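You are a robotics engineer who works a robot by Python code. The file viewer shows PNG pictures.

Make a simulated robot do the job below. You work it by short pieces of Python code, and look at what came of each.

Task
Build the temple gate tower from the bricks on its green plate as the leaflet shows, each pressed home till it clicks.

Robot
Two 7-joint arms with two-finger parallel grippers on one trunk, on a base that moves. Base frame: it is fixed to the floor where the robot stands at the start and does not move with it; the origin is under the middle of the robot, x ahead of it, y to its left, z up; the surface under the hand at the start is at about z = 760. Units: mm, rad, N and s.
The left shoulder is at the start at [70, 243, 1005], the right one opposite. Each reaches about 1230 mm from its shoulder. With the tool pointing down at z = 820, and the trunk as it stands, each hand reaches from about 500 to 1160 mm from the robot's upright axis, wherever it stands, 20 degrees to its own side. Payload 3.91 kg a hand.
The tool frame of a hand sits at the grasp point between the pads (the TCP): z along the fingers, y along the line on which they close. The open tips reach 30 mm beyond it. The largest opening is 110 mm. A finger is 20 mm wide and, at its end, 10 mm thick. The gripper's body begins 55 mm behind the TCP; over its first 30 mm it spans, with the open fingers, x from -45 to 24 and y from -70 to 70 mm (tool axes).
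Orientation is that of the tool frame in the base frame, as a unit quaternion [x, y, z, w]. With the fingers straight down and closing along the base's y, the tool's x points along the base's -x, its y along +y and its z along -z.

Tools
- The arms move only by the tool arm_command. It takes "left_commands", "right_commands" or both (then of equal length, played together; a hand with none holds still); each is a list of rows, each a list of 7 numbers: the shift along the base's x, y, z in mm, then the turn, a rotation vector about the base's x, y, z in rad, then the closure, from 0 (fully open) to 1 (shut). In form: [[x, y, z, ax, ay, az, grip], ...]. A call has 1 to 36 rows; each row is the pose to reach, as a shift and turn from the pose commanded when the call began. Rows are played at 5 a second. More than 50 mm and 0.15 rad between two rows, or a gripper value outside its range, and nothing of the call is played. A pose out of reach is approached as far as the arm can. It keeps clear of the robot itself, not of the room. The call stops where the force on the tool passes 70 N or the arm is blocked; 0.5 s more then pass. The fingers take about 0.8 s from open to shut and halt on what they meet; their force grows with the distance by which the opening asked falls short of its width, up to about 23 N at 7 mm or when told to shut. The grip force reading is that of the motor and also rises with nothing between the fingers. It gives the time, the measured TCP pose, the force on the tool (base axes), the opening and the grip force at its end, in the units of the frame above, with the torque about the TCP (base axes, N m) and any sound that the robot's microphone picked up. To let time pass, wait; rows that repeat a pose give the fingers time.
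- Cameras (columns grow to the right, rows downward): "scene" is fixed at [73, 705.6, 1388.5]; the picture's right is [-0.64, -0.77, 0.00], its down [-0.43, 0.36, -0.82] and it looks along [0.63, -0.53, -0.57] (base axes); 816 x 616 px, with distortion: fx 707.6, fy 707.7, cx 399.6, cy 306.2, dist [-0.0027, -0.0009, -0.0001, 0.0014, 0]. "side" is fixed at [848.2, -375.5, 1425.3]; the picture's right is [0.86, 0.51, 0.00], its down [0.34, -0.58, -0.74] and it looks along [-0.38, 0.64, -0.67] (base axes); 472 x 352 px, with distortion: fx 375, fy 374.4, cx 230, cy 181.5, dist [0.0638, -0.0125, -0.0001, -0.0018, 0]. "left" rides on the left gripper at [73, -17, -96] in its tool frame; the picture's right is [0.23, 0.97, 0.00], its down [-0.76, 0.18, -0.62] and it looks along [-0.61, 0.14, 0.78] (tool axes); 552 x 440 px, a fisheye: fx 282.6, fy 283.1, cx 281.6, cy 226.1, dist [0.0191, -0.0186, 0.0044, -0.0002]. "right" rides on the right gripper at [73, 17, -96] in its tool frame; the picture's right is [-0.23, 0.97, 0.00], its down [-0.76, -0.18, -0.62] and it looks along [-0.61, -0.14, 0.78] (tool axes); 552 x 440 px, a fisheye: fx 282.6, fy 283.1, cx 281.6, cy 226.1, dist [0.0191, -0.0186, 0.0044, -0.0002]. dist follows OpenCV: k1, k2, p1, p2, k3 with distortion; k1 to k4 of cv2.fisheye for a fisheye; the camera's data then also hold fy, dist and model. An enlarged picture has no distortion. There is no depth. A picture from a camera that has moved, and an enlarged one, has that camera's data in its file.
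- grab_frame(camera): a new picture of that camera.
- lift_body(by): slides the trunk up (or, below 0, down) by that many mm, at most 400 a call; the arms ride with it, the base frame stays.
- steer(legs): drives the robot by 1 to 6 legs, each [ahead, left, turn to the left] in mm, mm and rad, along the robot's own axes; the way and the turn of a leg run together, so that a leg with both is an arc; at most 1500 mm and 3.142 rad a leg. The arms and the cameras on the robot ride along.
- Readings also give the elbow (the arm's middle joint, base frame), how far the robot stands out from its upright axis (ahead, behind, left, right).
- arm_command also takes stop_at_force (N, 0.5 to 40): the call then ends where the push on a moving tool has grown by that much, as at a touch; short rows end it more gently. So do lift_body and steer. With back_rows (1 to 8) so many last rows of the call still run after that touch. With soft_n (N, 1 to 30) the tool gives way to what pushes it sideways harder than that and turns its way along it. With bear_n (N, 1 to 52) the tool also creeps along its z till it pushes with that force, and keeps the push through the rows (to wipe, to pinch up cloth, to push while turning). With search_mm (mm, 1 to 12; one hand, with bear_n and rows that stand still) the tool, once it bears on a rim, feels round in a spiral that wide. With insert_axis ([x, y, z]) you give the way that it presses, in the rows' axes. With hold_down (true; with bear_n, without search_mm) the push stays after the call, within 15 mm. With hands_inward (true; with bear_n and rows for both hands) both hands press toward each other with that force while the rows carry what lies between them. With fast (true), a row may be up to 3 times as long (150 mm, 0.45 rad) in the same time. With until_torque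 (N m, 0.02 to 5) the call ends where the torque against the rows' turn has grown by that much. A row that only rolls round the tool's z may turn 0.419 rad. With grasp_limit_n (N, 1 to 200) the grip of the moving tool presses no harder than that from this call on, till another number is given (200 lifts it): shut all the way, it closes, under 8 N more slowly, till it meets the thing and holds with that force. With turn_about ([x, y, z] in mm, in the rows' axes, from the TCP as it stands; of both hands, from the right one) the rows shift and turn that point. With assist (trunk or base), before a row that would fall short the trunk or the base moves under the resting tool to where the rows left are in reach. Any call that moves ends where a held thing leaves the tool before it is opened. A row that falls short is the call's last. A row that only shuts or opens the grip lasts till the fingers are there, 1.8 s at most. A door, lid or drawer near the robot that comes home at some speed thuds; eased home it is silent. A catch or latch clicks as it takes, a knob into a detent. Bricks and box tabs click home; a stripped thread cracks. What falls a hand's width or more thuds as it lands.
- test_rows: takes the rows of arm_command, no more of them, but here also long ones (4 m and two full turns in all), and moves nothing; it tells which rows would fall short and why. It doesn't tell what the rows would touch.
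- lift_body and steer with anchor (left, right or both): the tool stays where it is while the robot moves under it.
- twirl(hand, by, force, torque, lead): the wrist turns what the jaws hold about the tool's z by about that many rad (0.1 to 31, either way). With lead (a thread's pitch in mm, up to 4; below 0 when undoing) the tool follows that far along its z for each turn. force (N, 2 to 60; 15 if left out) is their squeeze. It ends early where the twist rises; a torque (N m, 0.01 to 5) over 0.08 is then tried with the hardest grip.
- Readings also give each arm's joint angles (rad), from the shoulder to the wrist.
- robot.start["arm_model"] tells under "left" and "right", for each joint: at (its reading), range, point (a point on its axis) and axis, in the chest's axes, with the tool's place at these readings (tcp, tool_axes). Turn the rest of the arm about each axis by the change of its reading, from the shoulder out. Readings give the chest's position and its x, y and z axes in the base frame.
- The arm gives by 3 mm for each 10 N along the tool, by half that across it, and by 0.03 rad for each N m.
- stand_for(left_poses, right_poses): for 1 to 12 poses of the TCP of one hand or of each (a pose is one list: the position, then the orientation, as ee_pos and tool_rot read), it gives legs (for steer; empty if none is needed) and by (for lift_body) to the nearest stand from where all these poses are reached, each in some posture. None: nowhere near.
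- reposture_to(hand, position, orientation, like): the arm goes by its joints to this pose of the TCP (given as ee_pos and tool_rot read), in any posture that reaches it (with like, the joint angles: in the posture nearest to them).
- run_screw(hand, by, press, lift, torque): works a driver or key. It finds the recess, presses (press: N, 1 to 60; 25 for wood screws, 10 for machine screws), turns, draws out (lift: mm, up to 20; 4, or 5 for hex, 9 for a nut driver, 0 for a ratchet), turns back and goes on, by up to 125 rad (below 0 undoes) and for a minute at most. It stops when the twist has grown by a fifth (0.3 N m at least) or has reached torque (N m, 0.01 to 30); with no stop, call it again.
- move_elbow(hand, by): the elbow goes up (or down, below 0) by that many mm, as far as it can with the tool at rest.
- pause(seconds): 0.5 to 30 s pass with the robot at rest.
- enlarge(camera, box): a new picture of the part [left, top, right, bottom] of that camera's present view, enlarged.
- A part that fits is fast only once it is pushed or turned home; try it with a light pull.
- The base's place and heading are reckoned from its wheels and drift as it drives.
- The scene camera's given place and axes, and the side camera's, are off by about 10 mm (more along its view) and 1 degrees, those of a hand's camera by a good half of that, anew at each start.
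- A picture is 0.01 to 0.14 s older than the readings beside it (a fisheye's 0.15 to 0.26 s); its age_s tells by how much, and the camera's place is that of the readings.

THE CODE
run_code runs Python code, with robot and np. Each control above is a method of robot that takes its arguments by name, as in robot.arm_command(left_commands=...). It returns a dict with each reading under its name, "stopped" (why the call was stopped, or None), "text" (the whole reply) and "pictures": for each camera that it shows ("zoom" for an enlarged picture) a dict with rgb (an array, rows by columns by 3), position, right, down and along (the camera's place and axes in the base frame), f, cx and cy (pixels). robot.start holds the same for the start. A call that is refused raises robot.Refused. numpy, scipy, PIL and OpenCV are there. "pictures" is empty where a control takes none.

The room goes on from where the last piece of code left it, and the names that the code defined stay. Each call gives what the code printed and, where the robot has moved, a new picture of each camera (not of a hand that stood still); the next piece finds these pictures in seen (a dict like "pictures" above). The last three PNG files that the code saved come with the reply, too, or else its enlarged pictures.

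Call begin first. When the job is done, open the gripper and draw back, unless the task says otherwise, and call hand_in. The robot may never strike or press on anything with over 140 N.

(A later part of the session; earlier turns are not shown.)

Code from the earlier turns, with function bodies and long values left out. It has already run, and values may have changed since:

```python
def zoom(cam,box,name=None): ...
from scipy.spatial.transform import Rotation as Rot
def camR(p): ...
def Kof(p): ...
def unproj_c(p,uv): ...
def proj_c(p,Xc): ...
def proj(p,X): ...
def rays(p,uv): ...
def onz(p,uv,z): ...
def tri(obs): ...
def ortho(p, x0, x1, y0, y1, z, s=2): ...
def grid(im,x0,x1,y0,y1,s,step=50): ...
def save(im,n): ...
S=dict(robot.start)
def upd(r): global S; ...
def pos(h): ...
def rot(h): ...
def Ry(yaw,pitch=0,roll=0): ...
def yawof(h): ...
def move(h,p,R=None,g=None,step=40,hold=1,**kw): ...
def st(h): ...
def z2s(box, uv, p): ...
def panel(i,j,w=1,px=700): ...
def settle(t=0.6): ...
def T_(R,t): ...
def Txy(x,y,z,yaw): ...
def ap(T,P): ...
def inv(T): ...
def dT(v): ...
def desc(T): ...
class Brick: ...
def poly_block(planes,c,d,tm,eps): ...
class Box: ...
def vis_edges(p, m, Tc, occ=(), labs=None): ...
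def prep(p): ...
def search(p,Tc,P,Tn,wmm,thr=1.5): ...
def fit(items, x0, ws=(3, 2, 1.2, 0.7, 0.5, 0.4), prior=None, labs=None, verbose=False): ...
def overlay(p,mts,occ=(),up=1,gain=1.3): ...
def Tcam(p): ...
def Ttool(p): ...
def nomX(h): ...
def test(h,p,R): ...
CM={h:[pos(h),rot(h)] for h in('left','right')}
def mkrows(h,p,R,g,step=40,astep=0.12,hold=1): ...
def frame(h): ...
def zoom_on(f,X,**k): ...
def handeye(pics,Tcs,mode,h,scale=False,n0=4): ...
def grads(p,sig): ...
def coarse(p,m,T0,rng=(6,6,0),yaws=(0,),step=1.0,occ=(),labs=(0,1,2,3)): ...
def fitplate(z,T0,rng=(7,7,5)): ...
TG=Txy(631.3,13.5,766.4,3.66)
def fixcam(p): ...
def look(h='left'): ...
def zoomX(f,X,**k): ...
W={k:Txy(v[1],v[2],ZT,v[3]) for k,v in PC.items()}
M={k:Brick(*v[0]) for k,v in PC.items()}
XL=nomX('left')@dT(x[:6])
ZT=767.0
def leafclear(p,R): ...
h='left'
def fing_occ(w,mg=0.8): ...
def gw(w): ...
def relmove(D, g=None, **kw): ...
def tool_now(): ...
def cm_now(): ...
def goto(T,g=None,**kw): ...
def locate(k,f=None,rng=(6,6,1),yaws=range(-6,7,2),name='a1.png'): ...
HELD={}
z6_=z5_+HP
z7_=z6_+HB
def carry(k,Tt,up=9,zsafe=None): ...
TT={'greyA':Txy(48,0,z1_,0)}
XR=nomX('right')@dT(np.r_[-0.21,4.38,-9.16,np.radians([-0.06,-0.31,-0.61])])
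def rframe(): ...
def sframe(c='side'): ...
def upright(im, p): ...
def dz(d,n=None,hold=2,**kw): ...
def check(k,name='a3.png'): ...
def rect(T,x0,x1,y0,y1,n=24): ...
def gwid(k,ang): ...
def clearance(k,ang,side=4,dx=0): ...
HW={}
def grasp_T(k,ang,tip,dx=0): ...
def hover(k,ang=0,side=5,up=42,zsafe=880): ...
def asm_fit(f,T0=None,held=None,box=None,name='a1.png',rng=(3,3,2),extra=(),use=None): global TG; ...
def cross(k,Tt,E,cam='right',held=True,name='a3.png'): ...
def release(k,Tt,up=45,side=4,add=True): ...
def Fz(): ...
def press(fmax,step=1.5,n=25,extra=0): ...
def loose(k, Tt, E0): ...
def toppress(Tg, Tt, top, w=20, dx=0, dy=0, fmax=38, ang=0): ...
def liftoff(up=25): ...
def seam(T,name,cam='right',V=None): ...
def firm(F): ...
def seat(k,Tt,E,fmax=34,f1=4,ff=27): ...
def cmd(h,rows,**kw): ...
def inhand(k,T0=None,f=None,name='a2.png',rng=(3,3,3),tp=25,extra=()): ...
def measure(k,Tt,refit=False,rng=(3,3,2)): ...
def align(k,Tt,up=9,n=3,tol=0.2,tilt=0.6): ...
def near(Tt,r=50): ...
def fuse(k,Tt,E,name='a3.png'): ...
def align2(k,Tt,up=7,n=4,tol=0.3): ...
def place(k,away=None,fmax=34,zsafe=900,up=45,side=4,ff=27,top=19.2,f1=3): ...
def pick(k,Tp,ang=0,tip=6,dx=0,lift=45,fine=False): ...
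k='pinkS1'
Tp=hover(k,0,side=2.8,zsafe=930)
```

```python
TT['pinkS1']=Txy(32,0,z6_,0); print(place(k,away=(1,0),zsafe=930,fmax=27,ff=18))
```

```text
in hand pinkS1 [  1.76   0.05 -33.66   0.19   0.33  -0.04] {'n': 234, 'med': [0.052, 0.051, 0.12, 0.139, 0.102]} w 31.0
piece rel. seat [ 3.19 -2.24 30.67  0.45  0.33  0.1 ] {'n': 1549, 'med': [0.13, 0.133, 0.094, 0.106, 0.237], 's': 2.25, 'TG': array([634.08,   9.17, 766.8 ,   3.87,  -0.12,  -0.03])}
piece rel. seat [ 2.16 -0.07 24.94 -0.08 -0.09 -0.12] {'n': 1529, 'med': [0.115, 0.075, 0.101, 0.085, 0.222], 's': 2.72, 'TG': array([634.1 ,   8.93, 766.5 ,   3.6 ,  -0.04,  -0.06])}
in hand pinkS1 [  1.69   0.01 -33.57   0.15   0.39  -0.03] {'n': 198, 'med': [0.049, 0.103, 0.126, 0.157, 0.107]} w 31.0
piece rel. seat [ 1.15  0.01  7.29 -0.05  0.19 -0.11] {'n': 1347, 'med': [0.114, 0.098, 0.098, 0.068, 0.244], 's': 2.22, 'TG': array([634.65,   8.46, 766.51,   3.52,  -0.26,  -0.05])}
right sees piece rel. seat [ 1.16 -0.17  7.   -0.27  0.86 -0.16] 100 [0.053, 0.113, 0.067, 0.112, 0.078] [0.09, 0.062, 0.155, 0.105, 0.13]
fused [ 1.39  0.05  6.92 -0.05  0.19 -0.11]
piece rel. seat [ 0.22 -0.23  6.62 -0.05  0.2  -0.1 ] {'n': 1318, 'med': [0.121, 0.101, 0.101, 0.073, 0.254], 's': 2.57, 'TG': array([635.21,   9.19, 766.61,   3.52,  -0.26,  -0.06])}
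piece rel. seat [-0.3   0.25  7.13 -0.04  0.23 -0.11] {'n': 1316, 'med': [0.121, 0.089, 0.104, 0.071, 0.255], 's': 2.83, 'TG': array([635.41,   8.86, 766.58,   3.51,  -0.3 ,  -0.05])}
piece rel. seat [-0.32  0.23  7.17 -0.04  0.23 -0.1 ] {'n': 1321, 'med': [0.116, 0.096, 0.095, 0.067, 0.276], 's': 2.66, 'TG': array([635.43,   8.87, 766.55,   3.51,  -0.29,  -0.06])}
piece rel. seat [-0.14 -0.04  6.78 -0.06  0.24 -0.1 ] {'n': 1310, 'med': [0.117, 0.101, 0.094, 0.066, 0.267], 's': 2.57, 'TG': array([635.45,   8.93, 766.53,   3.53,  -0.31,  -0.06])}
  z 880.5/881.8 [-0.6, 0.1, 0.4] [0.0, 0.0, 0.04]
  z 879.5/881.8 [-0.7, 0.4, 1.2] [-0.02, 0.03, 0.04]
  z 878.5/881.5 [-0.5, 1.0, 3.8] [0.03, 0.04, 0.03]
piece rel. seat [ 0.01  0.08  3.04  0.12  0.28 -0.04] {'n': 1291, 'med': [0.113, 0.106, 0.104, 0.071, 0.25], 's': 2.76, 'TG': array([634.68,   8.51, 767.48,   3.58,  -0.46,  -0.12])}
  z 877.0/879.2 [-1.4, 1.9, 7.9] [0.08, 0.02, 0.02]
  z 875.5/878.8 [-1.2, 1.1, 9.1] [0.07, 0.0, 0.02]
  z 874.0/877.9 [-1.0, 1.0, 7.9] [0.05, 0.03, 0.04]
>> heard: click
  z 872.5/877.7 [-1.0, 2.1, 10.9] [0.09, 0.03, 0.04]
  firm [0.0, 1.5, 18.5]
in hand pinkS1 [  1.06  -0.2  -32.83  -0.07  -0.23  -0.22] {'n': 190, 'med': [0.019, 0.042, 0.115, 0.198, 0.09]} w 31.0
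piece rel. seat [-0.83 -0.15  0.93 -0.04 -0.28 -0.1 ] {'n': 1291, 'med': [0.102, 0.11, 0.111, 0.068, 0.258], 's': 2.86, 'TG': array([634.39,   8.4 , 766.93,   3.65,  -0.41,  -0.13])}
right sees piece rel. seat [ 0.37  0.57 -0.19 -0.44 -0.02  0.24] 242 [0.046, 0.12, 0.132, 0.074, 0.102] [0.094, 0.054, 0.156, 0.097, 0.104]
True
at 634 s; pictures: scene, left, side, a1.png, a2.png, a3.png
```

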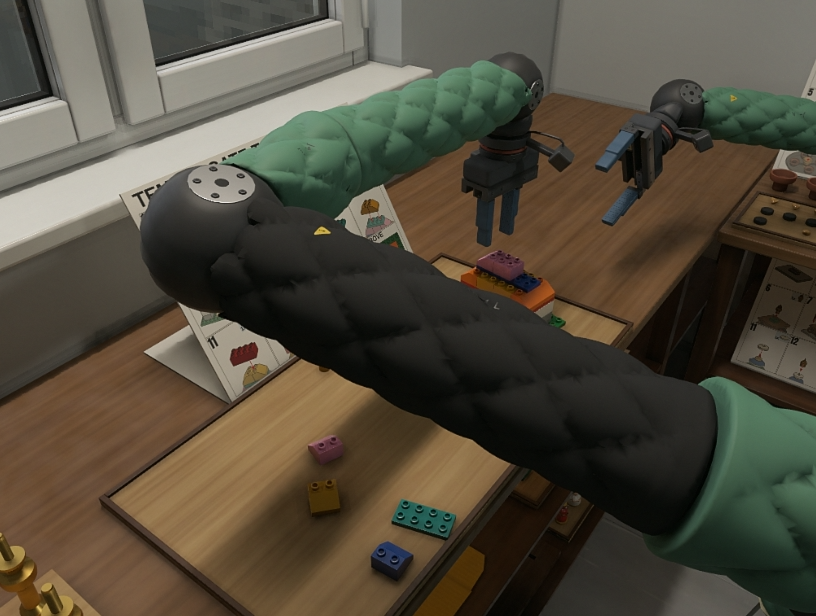

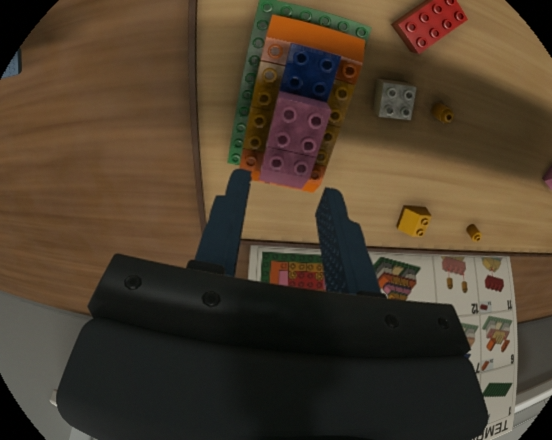

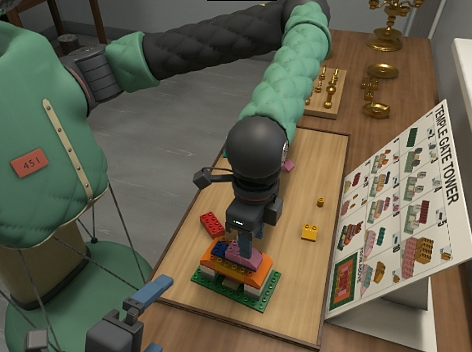

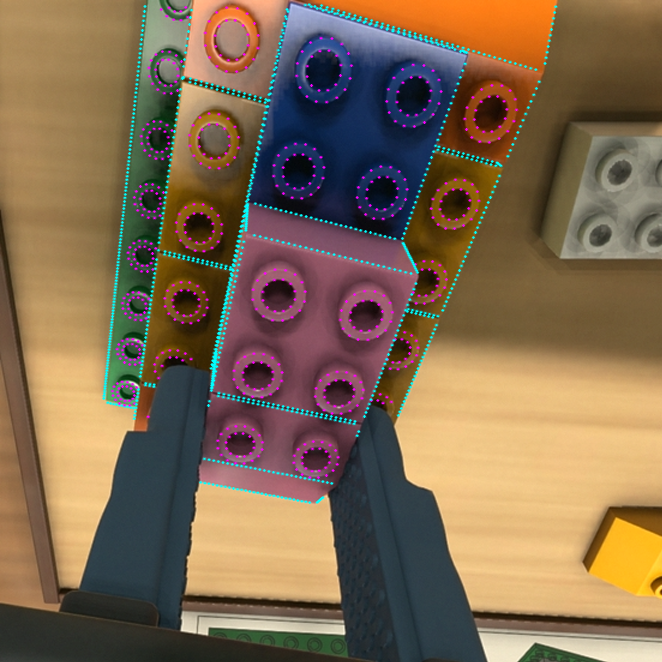

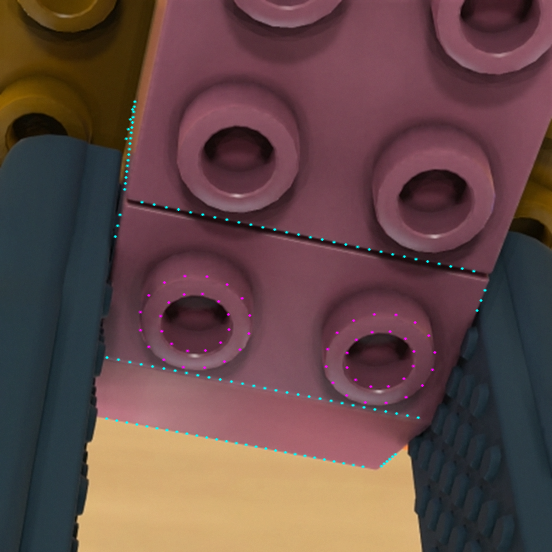

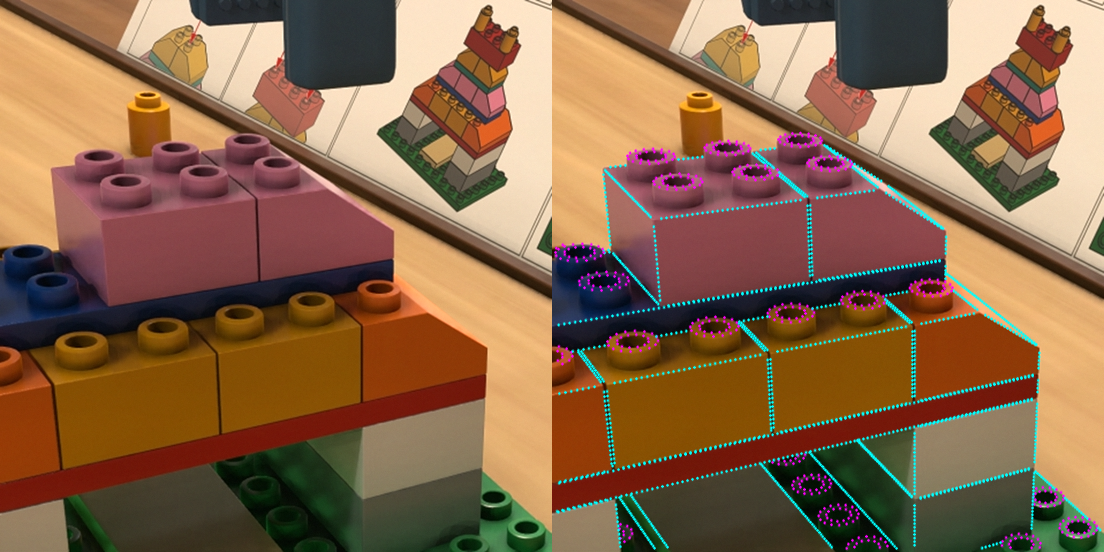

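```python
k='pinkS2'
print(leafclear(np.array([581,384,800]),Ry(172.7)))
move(h,[*CM[h][0][:2],930],None,hold=0)
move(h,(590,300,930),Ry(-95),hold=0)
if test(h,(581,384,800),172.7):
    Tp=hover(k,180,zsafe=930); print(S['left_joint angles'],S['left_elbow']); pick(k,Tp,180,tip=3,dx=1)
```

```text
[209. 223. 249. 263. 151. 165. 191. 205. 142. 179. 125. 162. 247. 279. 113. 145.]
(581, 384, 800) every row is in reach
pinkS2 [579.99 382.9  767.14  -7.1   -0.05  -0.02] {'n': 305, 'med': [0.033, 0.098, 0.081, 0.086, 0.104]} score 1.87
[1.662, 1.311, -1.536, 2.229, 1.66, -1.655, -2.344] [247.0, 754.8, 990.1]
left pos [580.1 383.7 799.8] rv [  0.17  -0.   172.89] F [0.0, 0.8, 0.7] T [0.01, 0.0, 0.02] w 30.9 23.3
in hand pinkS2 [ -0.21   0.09 -32.86 180.    -0.07   0.09] {'n': 207, 'med': [0.061, 0.087, 0.051, 0.054, 0.177]} w 30.9
at 650 s; pictures: scene, left, side, a2.png
```

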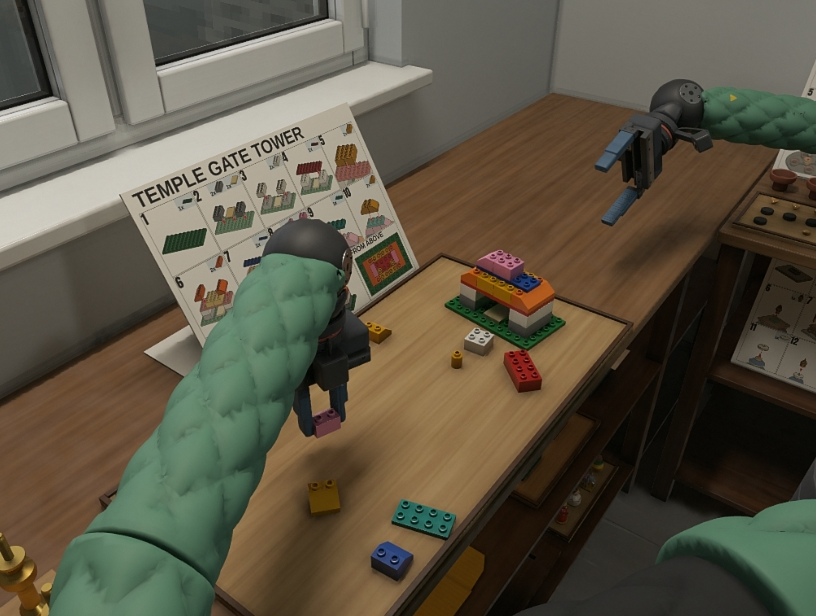

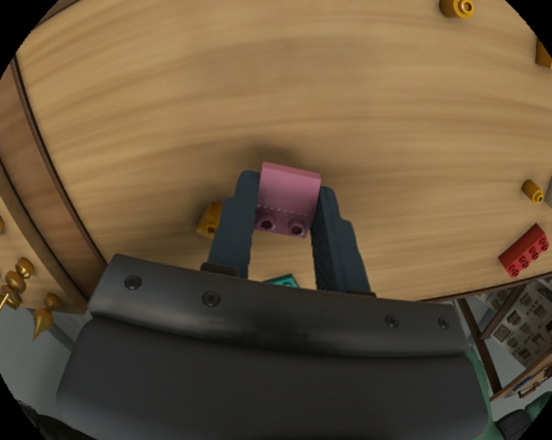

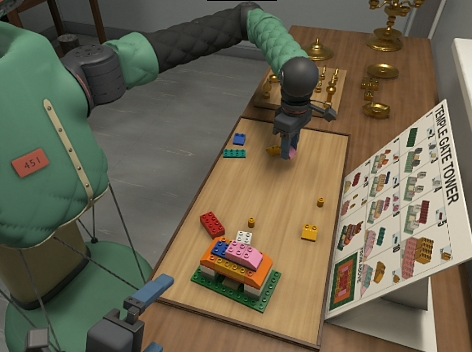

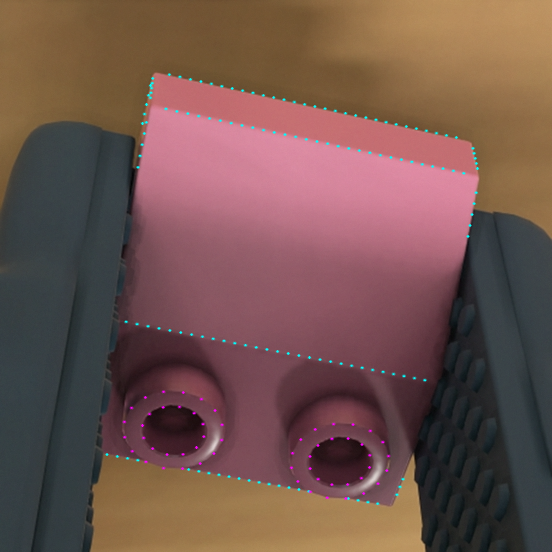

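```python
move(h,[*CM[h][0][:2],930],None,hold=0); move(h,(590,250,930),Ry(-90),hold=0)
TT['pinkS2']=Txy(-32,0,z6_,180); print(place(k,away=(-1,0),zsafe=930,fmax=27,ff=18))
```

```text
in hand pinkS2 [  -0.06    0.15  -33.01 -179.91   -0.22   -0.05] {'n': 193, 'med': [0.043, 0.031, 0.088, 0.125, 0.19]} w 30.9
piece rel. seat [ 2.28  2.8  29.25  0.03 -0.36  0.13] {'n': 1013, 'med': [0.073, 0.051, 0.171, 0.097, 0.155], 's': 2.5, 'TG': array([635.52,   8.49, 766.92,   3.62,  -0.13,  -0.05])}
piece rel. seat [ 0.76  0.14 25.84  0.03 -0.06 -0.32] {'n': 1024, 'med': [0.07, 0.055, 0.18, 0.098, 0.16], 's': 2.23, 'TG': array([634.2 ,   8.64, 766.19,   3.61,  -0.07,  -0.16])}
in hand pinkS2 [   0.03    0.17  -33.12 -179.82   -0.09   -0.06] {'n': 202, 'med': [0.061, 0.042, 0.076, 0.091, 0.205]} w 30.9
piece rel. seat [ 1.42 -0.91  7.6   0.07  0.46  0.03] {'n': 841, 'med': [0.089, 0.037, 0.143, 0.067, 0.067], 's': 2.67, 'TG': array([633.96,   9.47, 767.23,   3.67,   0.1 ,  -0.04])}
right sees piece rel. seat [ 1.29 -0.94  7.37 -0.08  0.51  0.06] 101 [0.04, 0.052, None, None, None] [0.096, 0.065, 0.115, 0.115, 0.114]
fused [ 1.3  -0.94  7.38  0.07  0.46  0.03]
piece rel. seat [ 0.37 -0.04  7.07  0.08  0.42  0.02] {'n': 856, 'med': [0.088, 0.042, 0.141, 0.062, 0.091], 's': 2.59, 'TG': array([633.83,   8.3 , 766.46,   3.66,   0.06,  -0.05])}
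piece rel. seat [0.38 0.   7.09 0.08 0.42 0.02] {'n': 849, 'med': [0.087, 0.042, 0.137, 0.066, 0.053], 's': 2.61, 'TG': array([633.83,   8.34, 766.44,   3.66,   0.06,  -0.05])}
piece rel. seat [-0.5  -0.38  7.47  0.1   0.4   0.03] {'n': 875, 'med': [0.091, 0.043, 0.125, 0.057, 0.074], 's': 2.32, 'TG': array([634.61,   8.91, 766.67,   3.64,   0.04,  -0.04])}
piece rel. seat [-0.5  -0.35  7.41  0.09  0.4   0.03] {'n': 868, 'med': [0.089, 0.04, 0.143, 0.059, 0.093], 's': 2.53, 'TG': array([634.6 ,   8.95, 766.73,   3.64,   0.04,  -0.04])}
  z 879.6/880.2 [-0.3, 0.8, 1.8] [0.02, 0.0, 0.02]
  z 878.6/879.8 [-1.1, 0.8, 2.9] [0.03, 0.03, 0.03]
  z 877.6/880.0 [1.0, -1.8, 6.2] [-0.02, -0.07, 0.02]
piece rel. seat [ 0.07 -0.07  2.97 -0.01  0.66  0.1 ] {'n': 804, 'med': [0.09, 0.041, 0.149, 0.075, 0.128], 's': 2.36, 'TG': array([634.71,   8.4 , 766.78,   3.98,   0.19,  -0.09])}
  z 876.1/879.7 [-0.3, 1.2, 8.3] [0.03, 0.03, 0.08]
  z 874.6/877.8 [-0.8, -3.0, 8.1] [-0.04, 0.03, 0.03]
  z 873.1/877.0 [-1.0, 0.2, 8.7] [0.0, 0.07, 0.06]
>> heard: click
  z 871.6/877.0 [-1.1, 1.1, 14.4] [0.11, 0.12, 0.05]
  firm [1.3, -0.1, 16.9]
in hand pinkS2 [   0.03    0.19  -33.1  -179.89   -0.11   -0.03] {'n': 202, 'med': [0.038, 0.043, 0.071, 0.1, 0.199]} w 30.9
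piece rel. seat [ 0.11 -0.06  0.27 -0.07  0.37 -0.1 ] {'n': 809, 'med': [0.073, 0.038, 0.154, 0.055, 0.108], 's': 2.49, 'TG': array([634.38,   9.67, 766.72,   3.96,   0.02,   0.04])}
right sees piece rel. seat [-0.18 -0.51 -0.19 -0.01  0.6  -0.33] 244 [0.044, 0.165, 0.14, 0.119, 0.107] [0.108, 0.061, 0.123, 0.118, 0.121]
True
at 680 s; pictures: scene, left, side, a1.png, a2.png, a3.png
```

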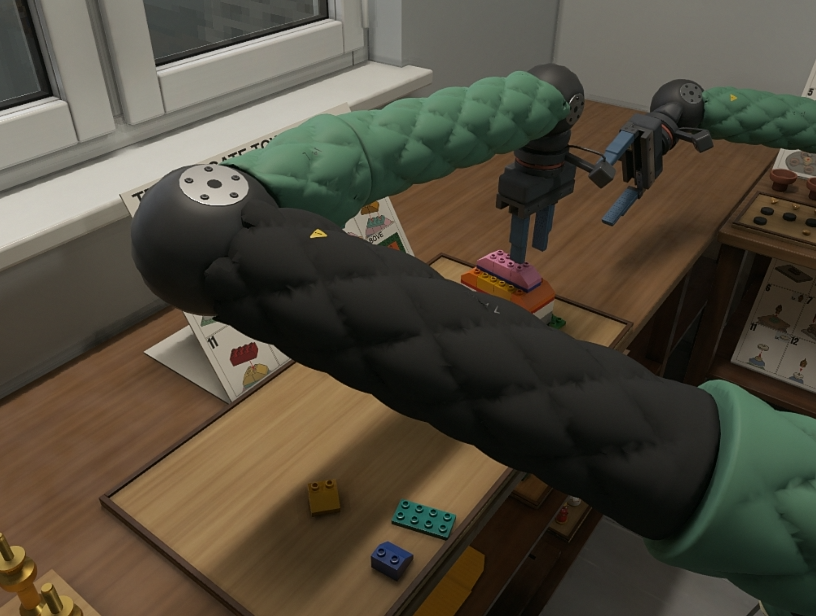

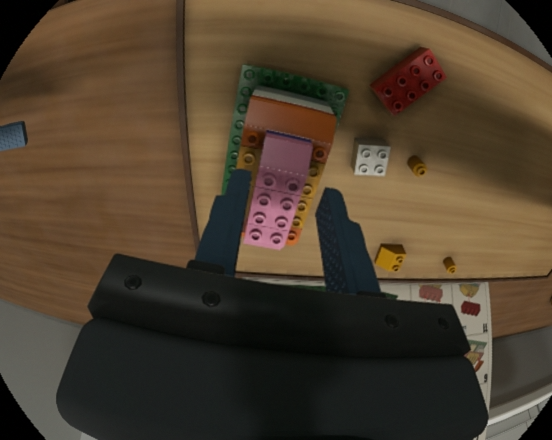

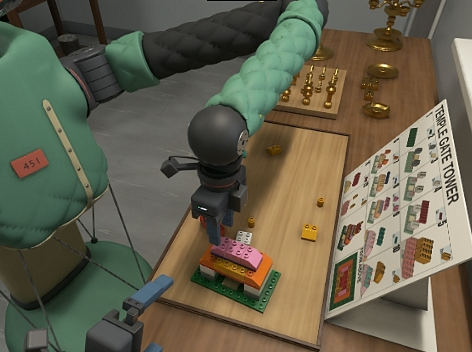

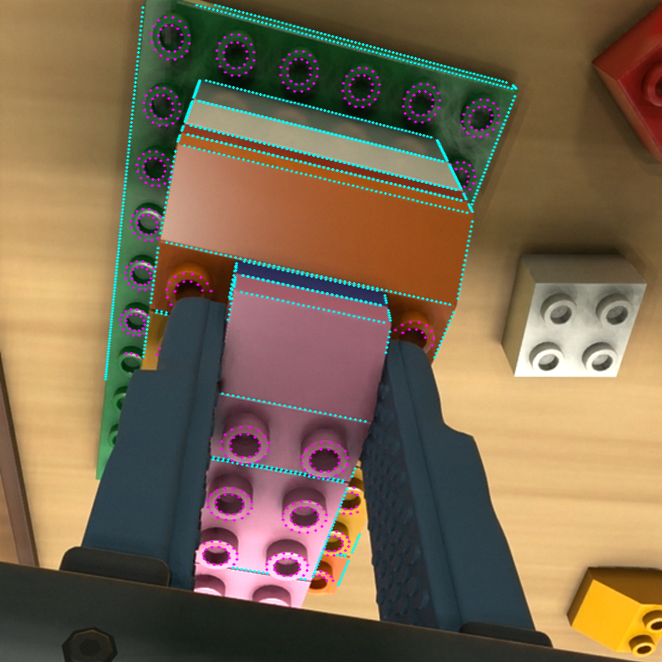

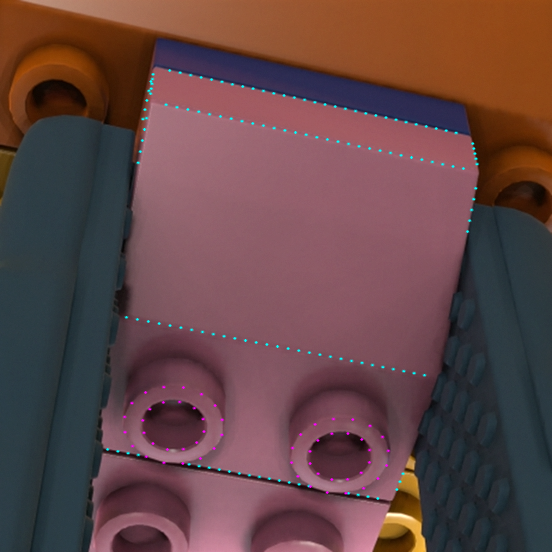

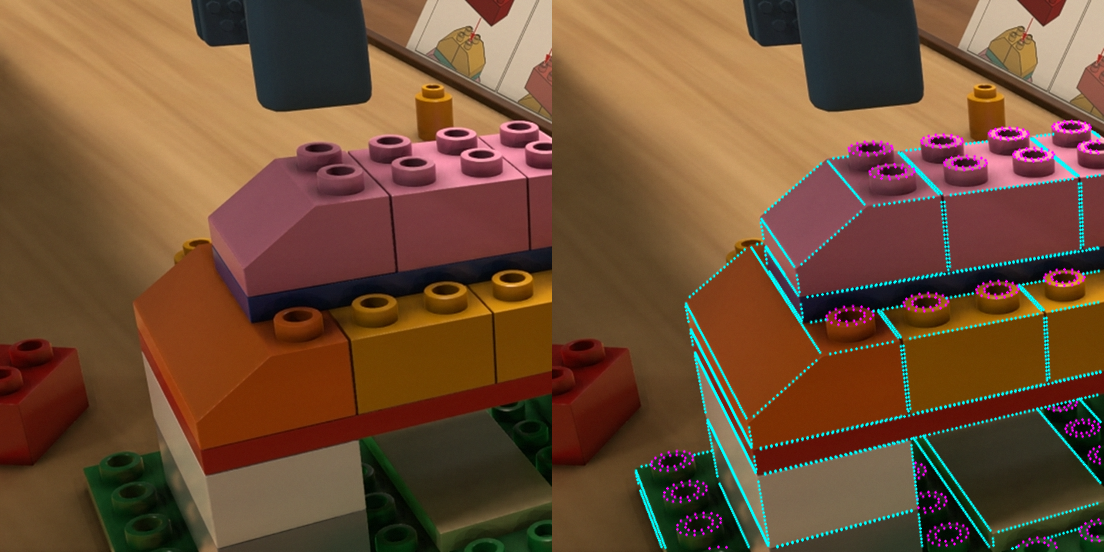

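```python
move(h,[*CM[h][0][:2],935],None,hold=0); move(h,(540,330,930),Ry(29))
test(h,(426,363,798),29); test(h,(426,363,830),29); test(h,(426,363,880),29)
print(robot.stand_for(left_poses=[[426,363,z_,*map(float,Ry(29).as_quat())] for z_ in(798,830,880)])['text'])
print(S['chest position'],S['trunk travel left (down, up)'])
```

```text
(426, 363, 798) left hand would fall short: row 1 (row 1: joint 4 at its end (1 is at the shoulder); short by 32.0 mm and 0.0 rad; the last pose is in reach with the trunk moved by -150.0 mm; with assist the robot looks for a place from which the rows are in reach)
(426, 363, 830) left hand would fall short: row 1 (row 1: joint 4 at its end (1 is at the shoulder); short by 24.0 mm and 0.0 rad; the last pose is in reach with the trunk moved by -100.0 mm; with assist the robot looks for a place from which the rows are in reach)
(426, 363, 880) left hand would fall short: row 1 (row 1: joint 4 at its end (1 is at the shoulder); short by 9.0 mm and 0.0 rad; the last pose is in reach with the trunk moved by -50.0 mm; with assist the robot looks for a place from which the rows are in reach)
legs: [[-75.0, 0.0, 0.0]]
by: 0.0
[8.2, -0.5, 971.5] [-419.0, 521.0]
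at 683 s; pictures: scene, left, side
```

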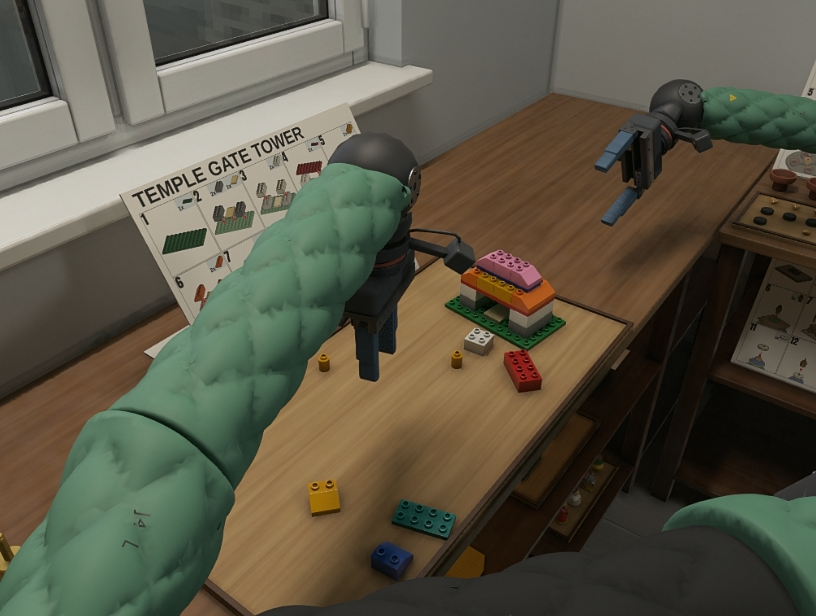

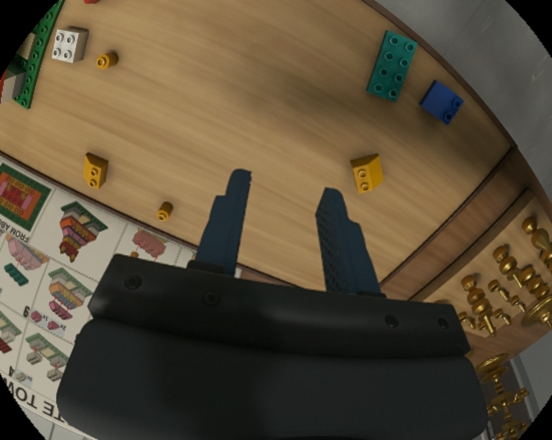

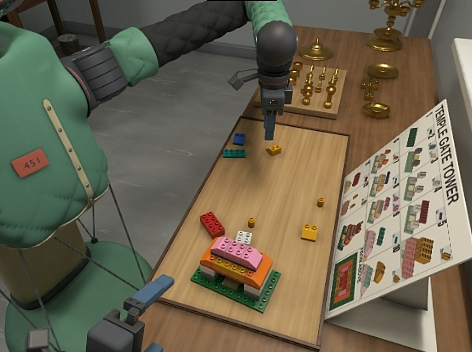

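```python
r=upd(robot.lift_body(by=260,anchor='left')); print(r['text']); settle()
CM[h]=[pos(h),rot(h)]
test(h,(426,363,798),29); test(h,(426,363,830),29); test(h,(426,363,860),29)
```

```text
time: 687.9
left_ee_pos: [540.2, 331.0, 930.2]
left_tool_rot: [-0.25, 0.968, 0.0, -0.001]
left_force: [-0.2, -0.5, 0.2]
left_torque: [0.0, 0.01, 0.02]
left_grip_width: 40.0
left_grip_force: 0.1
left_joint angles: [1.665, 1.246, -1.941, 2.323, 1.393, -1.34, 1.595]
left_elbow: [278.2, 744.5, 1243.0]
right_ee_pos: [619.9, -208.7, 1186.2]
right_tool_rot: [-0.036, 0.842, 0.537, -0.021]
right_force: [0.2, -0.1, 0.2]
right_torque: [0.0, 0.04, -0.01]
right_grip_width: 110.2
right_grip_force: 0.0
right_joint angles: [1.332, 1.222, -1.22, 2.124, -0.691, 0.946, -2.585]
right_elbow: [284.0, -739.2, 1197.0]
trunk travel left (down, up): [-679.0, 261.0]
robot x, y, heading: [3.1, 0.7, 0.006]
stands out: [705.0, 270.0, 831.0, 828.0]
chest position: [7.1, 1.3, 1235.1]
chest axes: [[1.0, 0.0, -0.0069], [0.0, 1.0, 0.0], [0.0069, 0.0, 1.0]]
(426, 363, 798) every row is in reach
(426, 363, 830) every row is in reach
(426, 363, 860) every row is in reach
at 688 s; pictures: scene, right, side
```

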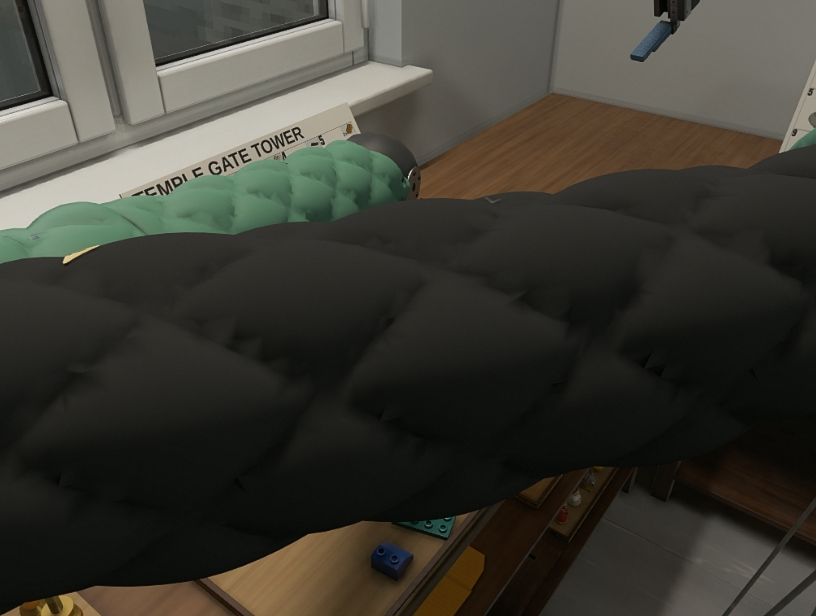

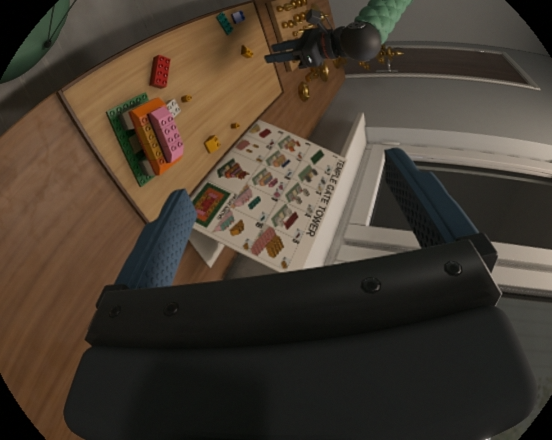

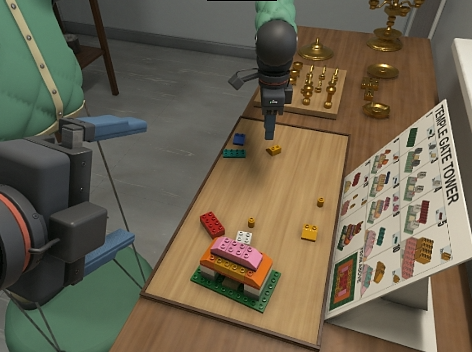

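```python
k='teal'; W[k][2,3]=ZT
for p in[(520,335,850),(480,348,840),(445,358,835)]:
    move(h,p,Ry(29),g=gw(42)); print(S['left_elbow'],np.linalg.norm(np.array(S['left_elbow'])-[73,705,1388]))
goto(W[k]@grasp_T(k,0,34)); Tp=locate(k,rng=(6,6,3),name=None); print(clearance(k,0,5))
pick(k,Tp,0,tip=2.2,lift=35)
```

```text
[279.8, 743.8, 1214.2] 272.90679727701905
[243.0, 758.1, 1206.6] 254.2155974758434
[208.6, 766.7, 1204.3] 236.51625736934028
teal [427.32 361.05 767.49  29.22   0.1    0.03] {'n': 568, 'med': [0.023, 0.078, 0.045, 0.059, 0.127]} score 1.84
[(62.2, 'spareB'), (16.7, 'spareB')]
left pos [428.6 359.2 798.9] rv [ 0.35  0.12 29.32] F [-0.3, -0.4, 0.9] T [0.01, 0.02, 0.01] w 30.9 23.1
in hand teal [ -0.25   0.1  -32.41  -0.04  -0.06  -0.41] {'n': 449, 'med': [0.016, 0.079, 0.041, 0.046, 0.128]} w 30.9
at 700 s; pictures: scene, left, side, a2.png
```

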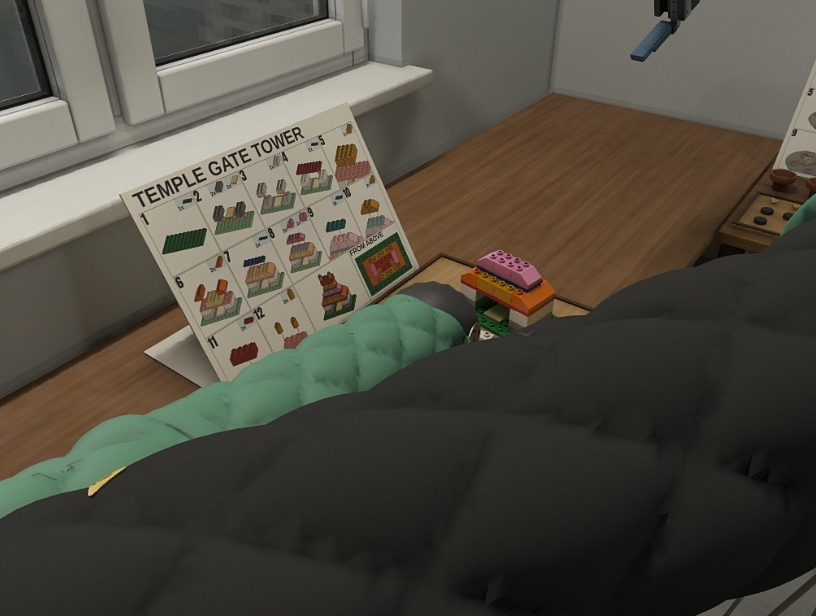

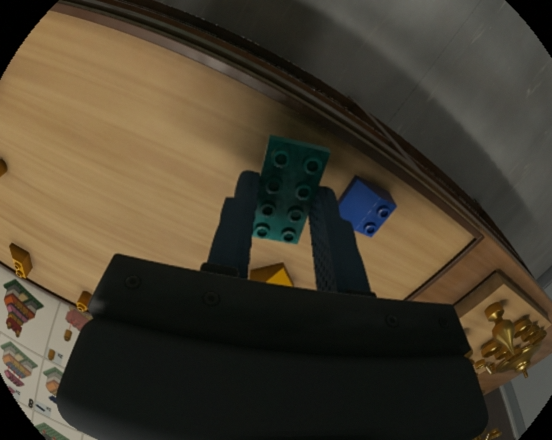

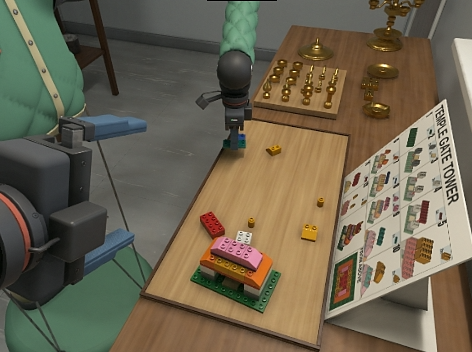

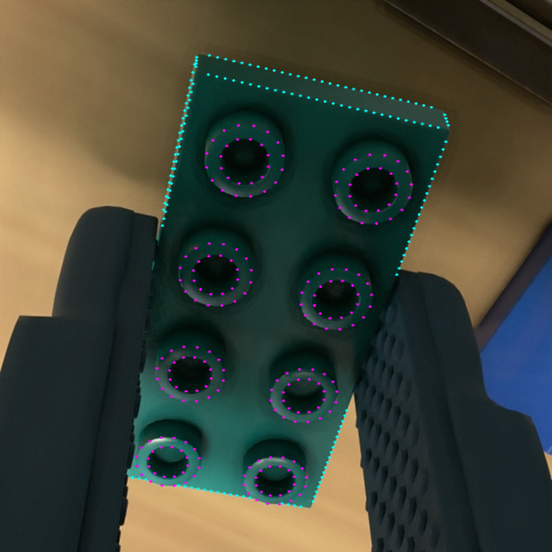

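```python
move(h,(520,320,850),Ry(20),hold=0); move(h,(570,280,930),Ry(10))
r=upd(robot.lift_body(by=-230,anchor='left')); print(r['stopped']); settle(); CM[h]=[pos(h),rot(h)]; st(h); st('right'); print(S['left_elbow'],S['right_elbow'],S['chest position'])
TT['teal']=Txy(0,0,z7_,0)
carry(k,TT[k],zsafe=935); E=align2(k,TT[k])
```

```text
None
left pos [568.9 277.3 929.2] rv [-0.34 -0.11 10.21] F [-0.5, -0.1, 0.0] T [-0.02, 0.0, 0.0] w 30.9 22.8
right pos [ 619.6 -208.1  956. ] rv [64.86  2.66  4.36] F [-0.1, -0.7, -0.6] T [0.0, 0.02, -0.01] w 110.2 0.0
[318.9, 713.1, 1100.7] [284.8, -737.2, 969.4] [7.1, 0.1, 1001.5]
in hand teal [ -0.28   0.08 -32.3   -0.02  -0.09  -0.48] {'n': 452, 'med': [0.024, 0.075, 0.046, 0.048, 0.109]} w 30.9
piece rel. seat [ 0.87  0.3  15.82  0.16 -0.51  0.17] {'n': 1100, 'med': [0.079, 0.151, 0.15, 0.112, 0.28], 's': 2.54, 'TG': array([633.88,   8.15, 766.38,   3.71,   0.29,  -0.2 ])}
right sees piece rel. seat [ 1.13  0.37 15.81 -0.08 -0.08 -0.26] 321 [0.035, 0.073, 0.124, 0.062, 0.051] [0.108, 0.07, 0.152, 0.155, 0.191]
fused [ 1.02  0.31 15.8   0.16 -0.51  0.17]
piece rel. seat [ 0.38  0.94  7.47  0.18 -0.02  0.53] {'n': 1058, 'med': [0.083, 0.168, 0.158, 0.112, 0.32], 's': 2.54, 'TG': array([633.91,   8.89, 767.52,   3.7 ,   0.25,  -0.19])}
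piece rel. seat [-0.63  0.96  7.72  0.14 -0.08 -0.81] {'n': 1046, 'med': [0.069, 0.148, 0.137, 0.103, 0.247], 's': 2.5, 'TG': array([632.72,   8.33, 766.55,   3.73,   0.34,   0.34])}
piece rel. seat [ 0.37 -0.2   8.17  0.17 -0.28  0.14] {'n': 1046, 'med': [0.081, 0.205, 0.169, 0.125, 0.258], 's': 2.51, 'TG': array([632.88,   9.17, 766.61,   3.7 ,   0.29,  -0.04])}
piece rel. seat [ 0.07 -0.04  6.26  0.15 -0.31 -0.02] {'n': 1022, 'med': [0.073, 0.217, 0.152, 0.115, 0.304], 's': 2.14, 'TG': array([632.93,   8.9 , 767.12,   3.73,   0.32,   0.11])}
at 717 s; pictures: scene, right, left, side, a2.png, a3.png, a1.png
```

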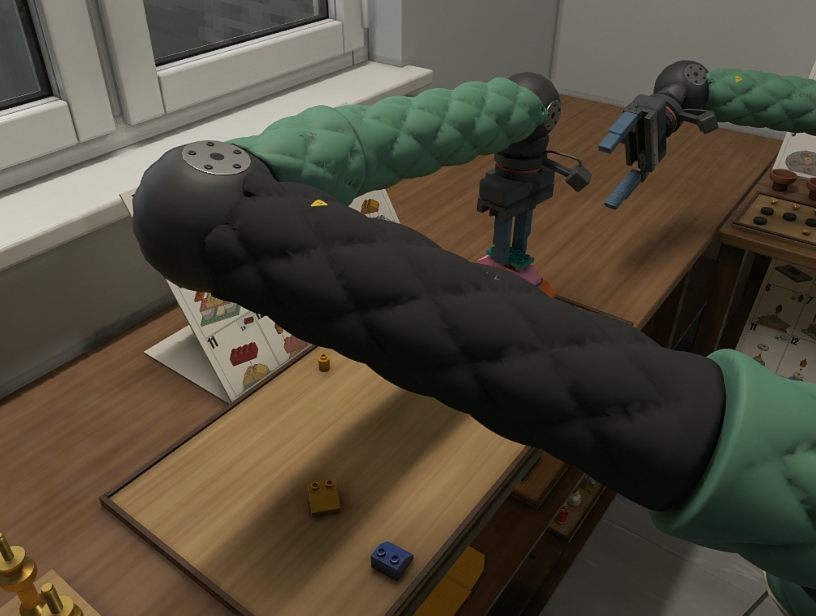

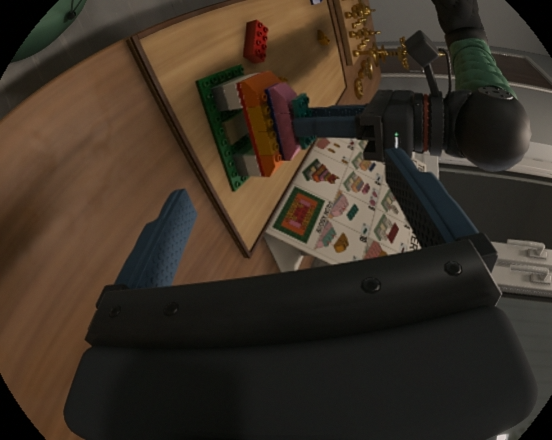

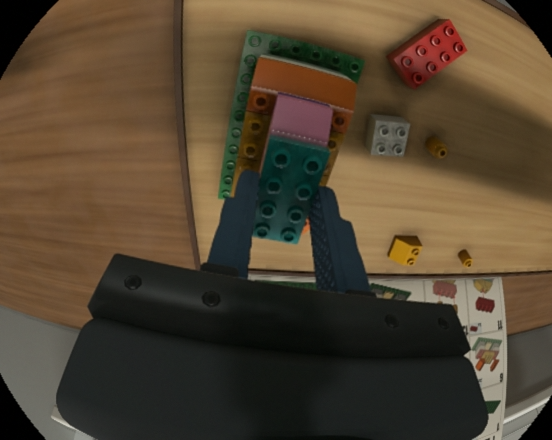

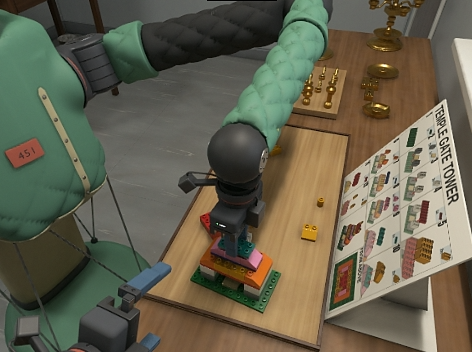

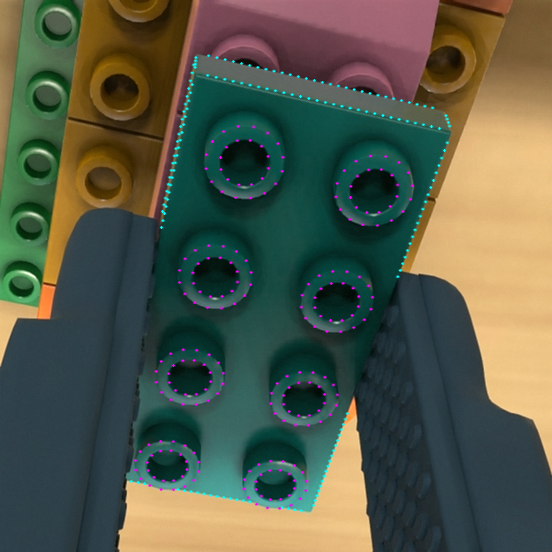

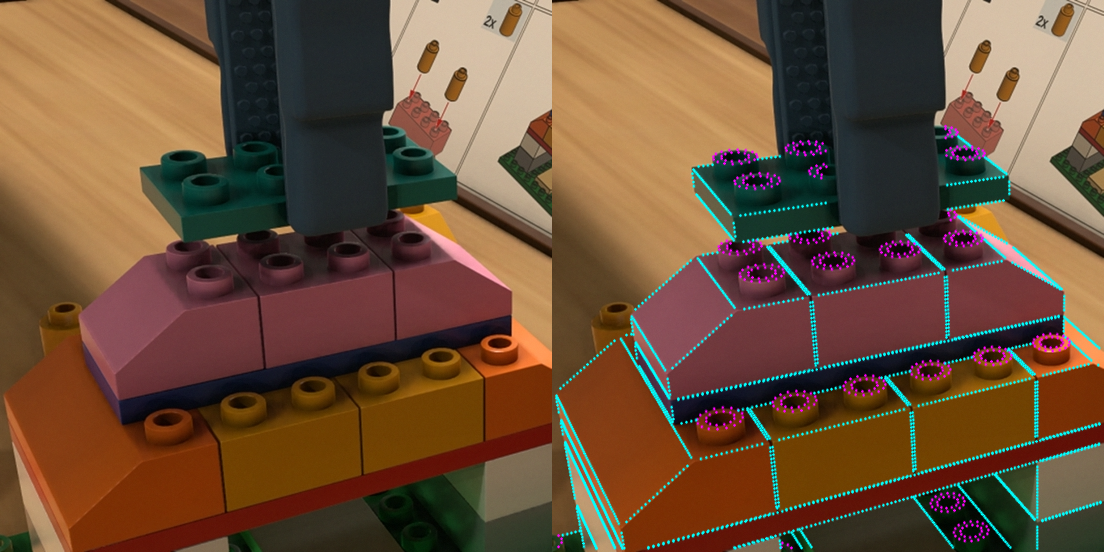

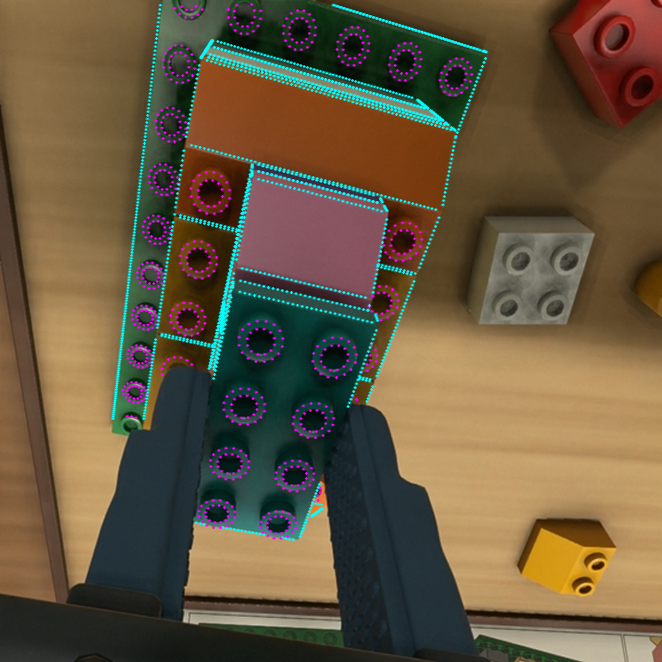

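```python
c,E=seat(k,TT[k],E,fmax=29,ff=27); print(c)
if c: release(k,TT[k],up=40); settle(); check(k)
```

```text
z 897.2/898.3 [0.0, -0.2, -0.4] [-0.02, -0.01, 0.03]
  z 896.2/898.5 [-0.2, 0.7, 2.7] [-0.01, 0.03, 0.02]
  z 895.2/898.4 [-1.2, 1.4, 5.9] [0.02, 0.01, 0.0]
piece rel. seat [-0.09  0.22  3.3   0.05 -0.36  0.01] {'n': 1016, 'med': [0.071, 0.208, 0.16, 0.112, 0.255], 's': 2.56, 'TG': array([632.35,   8.  , 766.78,   3.83,   0.37,   0.09])}
  z 893.7/898.3 [-0.8, 1.6, 8.9] [0.07, 0.0, 0.01]
  z 892.2/898.1 [-4.2, -0.4, 13.1] [0.01, 0.09, -0.03]
  z 890.7/897.2 [-1.2, 1.9, 15.6] [0.0, 0.05, -0.05]
  z 889.2/897.1 [-3.9, 0.1, 17.9] [0.04, 0.12, 0.0]
  z 887.7/896.9 [-2.5, 2.4, 19.3] [0.1, 0.11, 0.02]
>> heard: click
  z 886.2/894.5 [-1.8, 3.2, 19.0] [0.1, 0.05, 0.0]
  firm [-2.6, 3.2, 27.1]
in hand teal [ -0.18   0.18 -32.34  -0.     0.06  -0.21] {'n': 452, 'med': [0.056, 0.242, 0.055, 0.072, 0.106]} w 30.9
piece rel. seat [-0.06  0.19 -0.21  0.07 -0.26  0.44] {'n': 1039, 'med': [0.082, 0.19, 0.156, 0.114, 0.253], 's': 2.22, 'TG': array([632.27,   8.42, 766.28,   3.82,   0.3 ,  -0.08])}
True
right sees piece rel. seat [-0.02 -0.04 -0.08 -0.04 -0.07  0.17] 512 [0.03, 0.03, 0.119, 0.112, 0.073] [0.095, 0.052, 0.175, 0.181, 0.198]
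at 732 s; pictures: scene, left, side, a1.png, a2.png, a3.png
```

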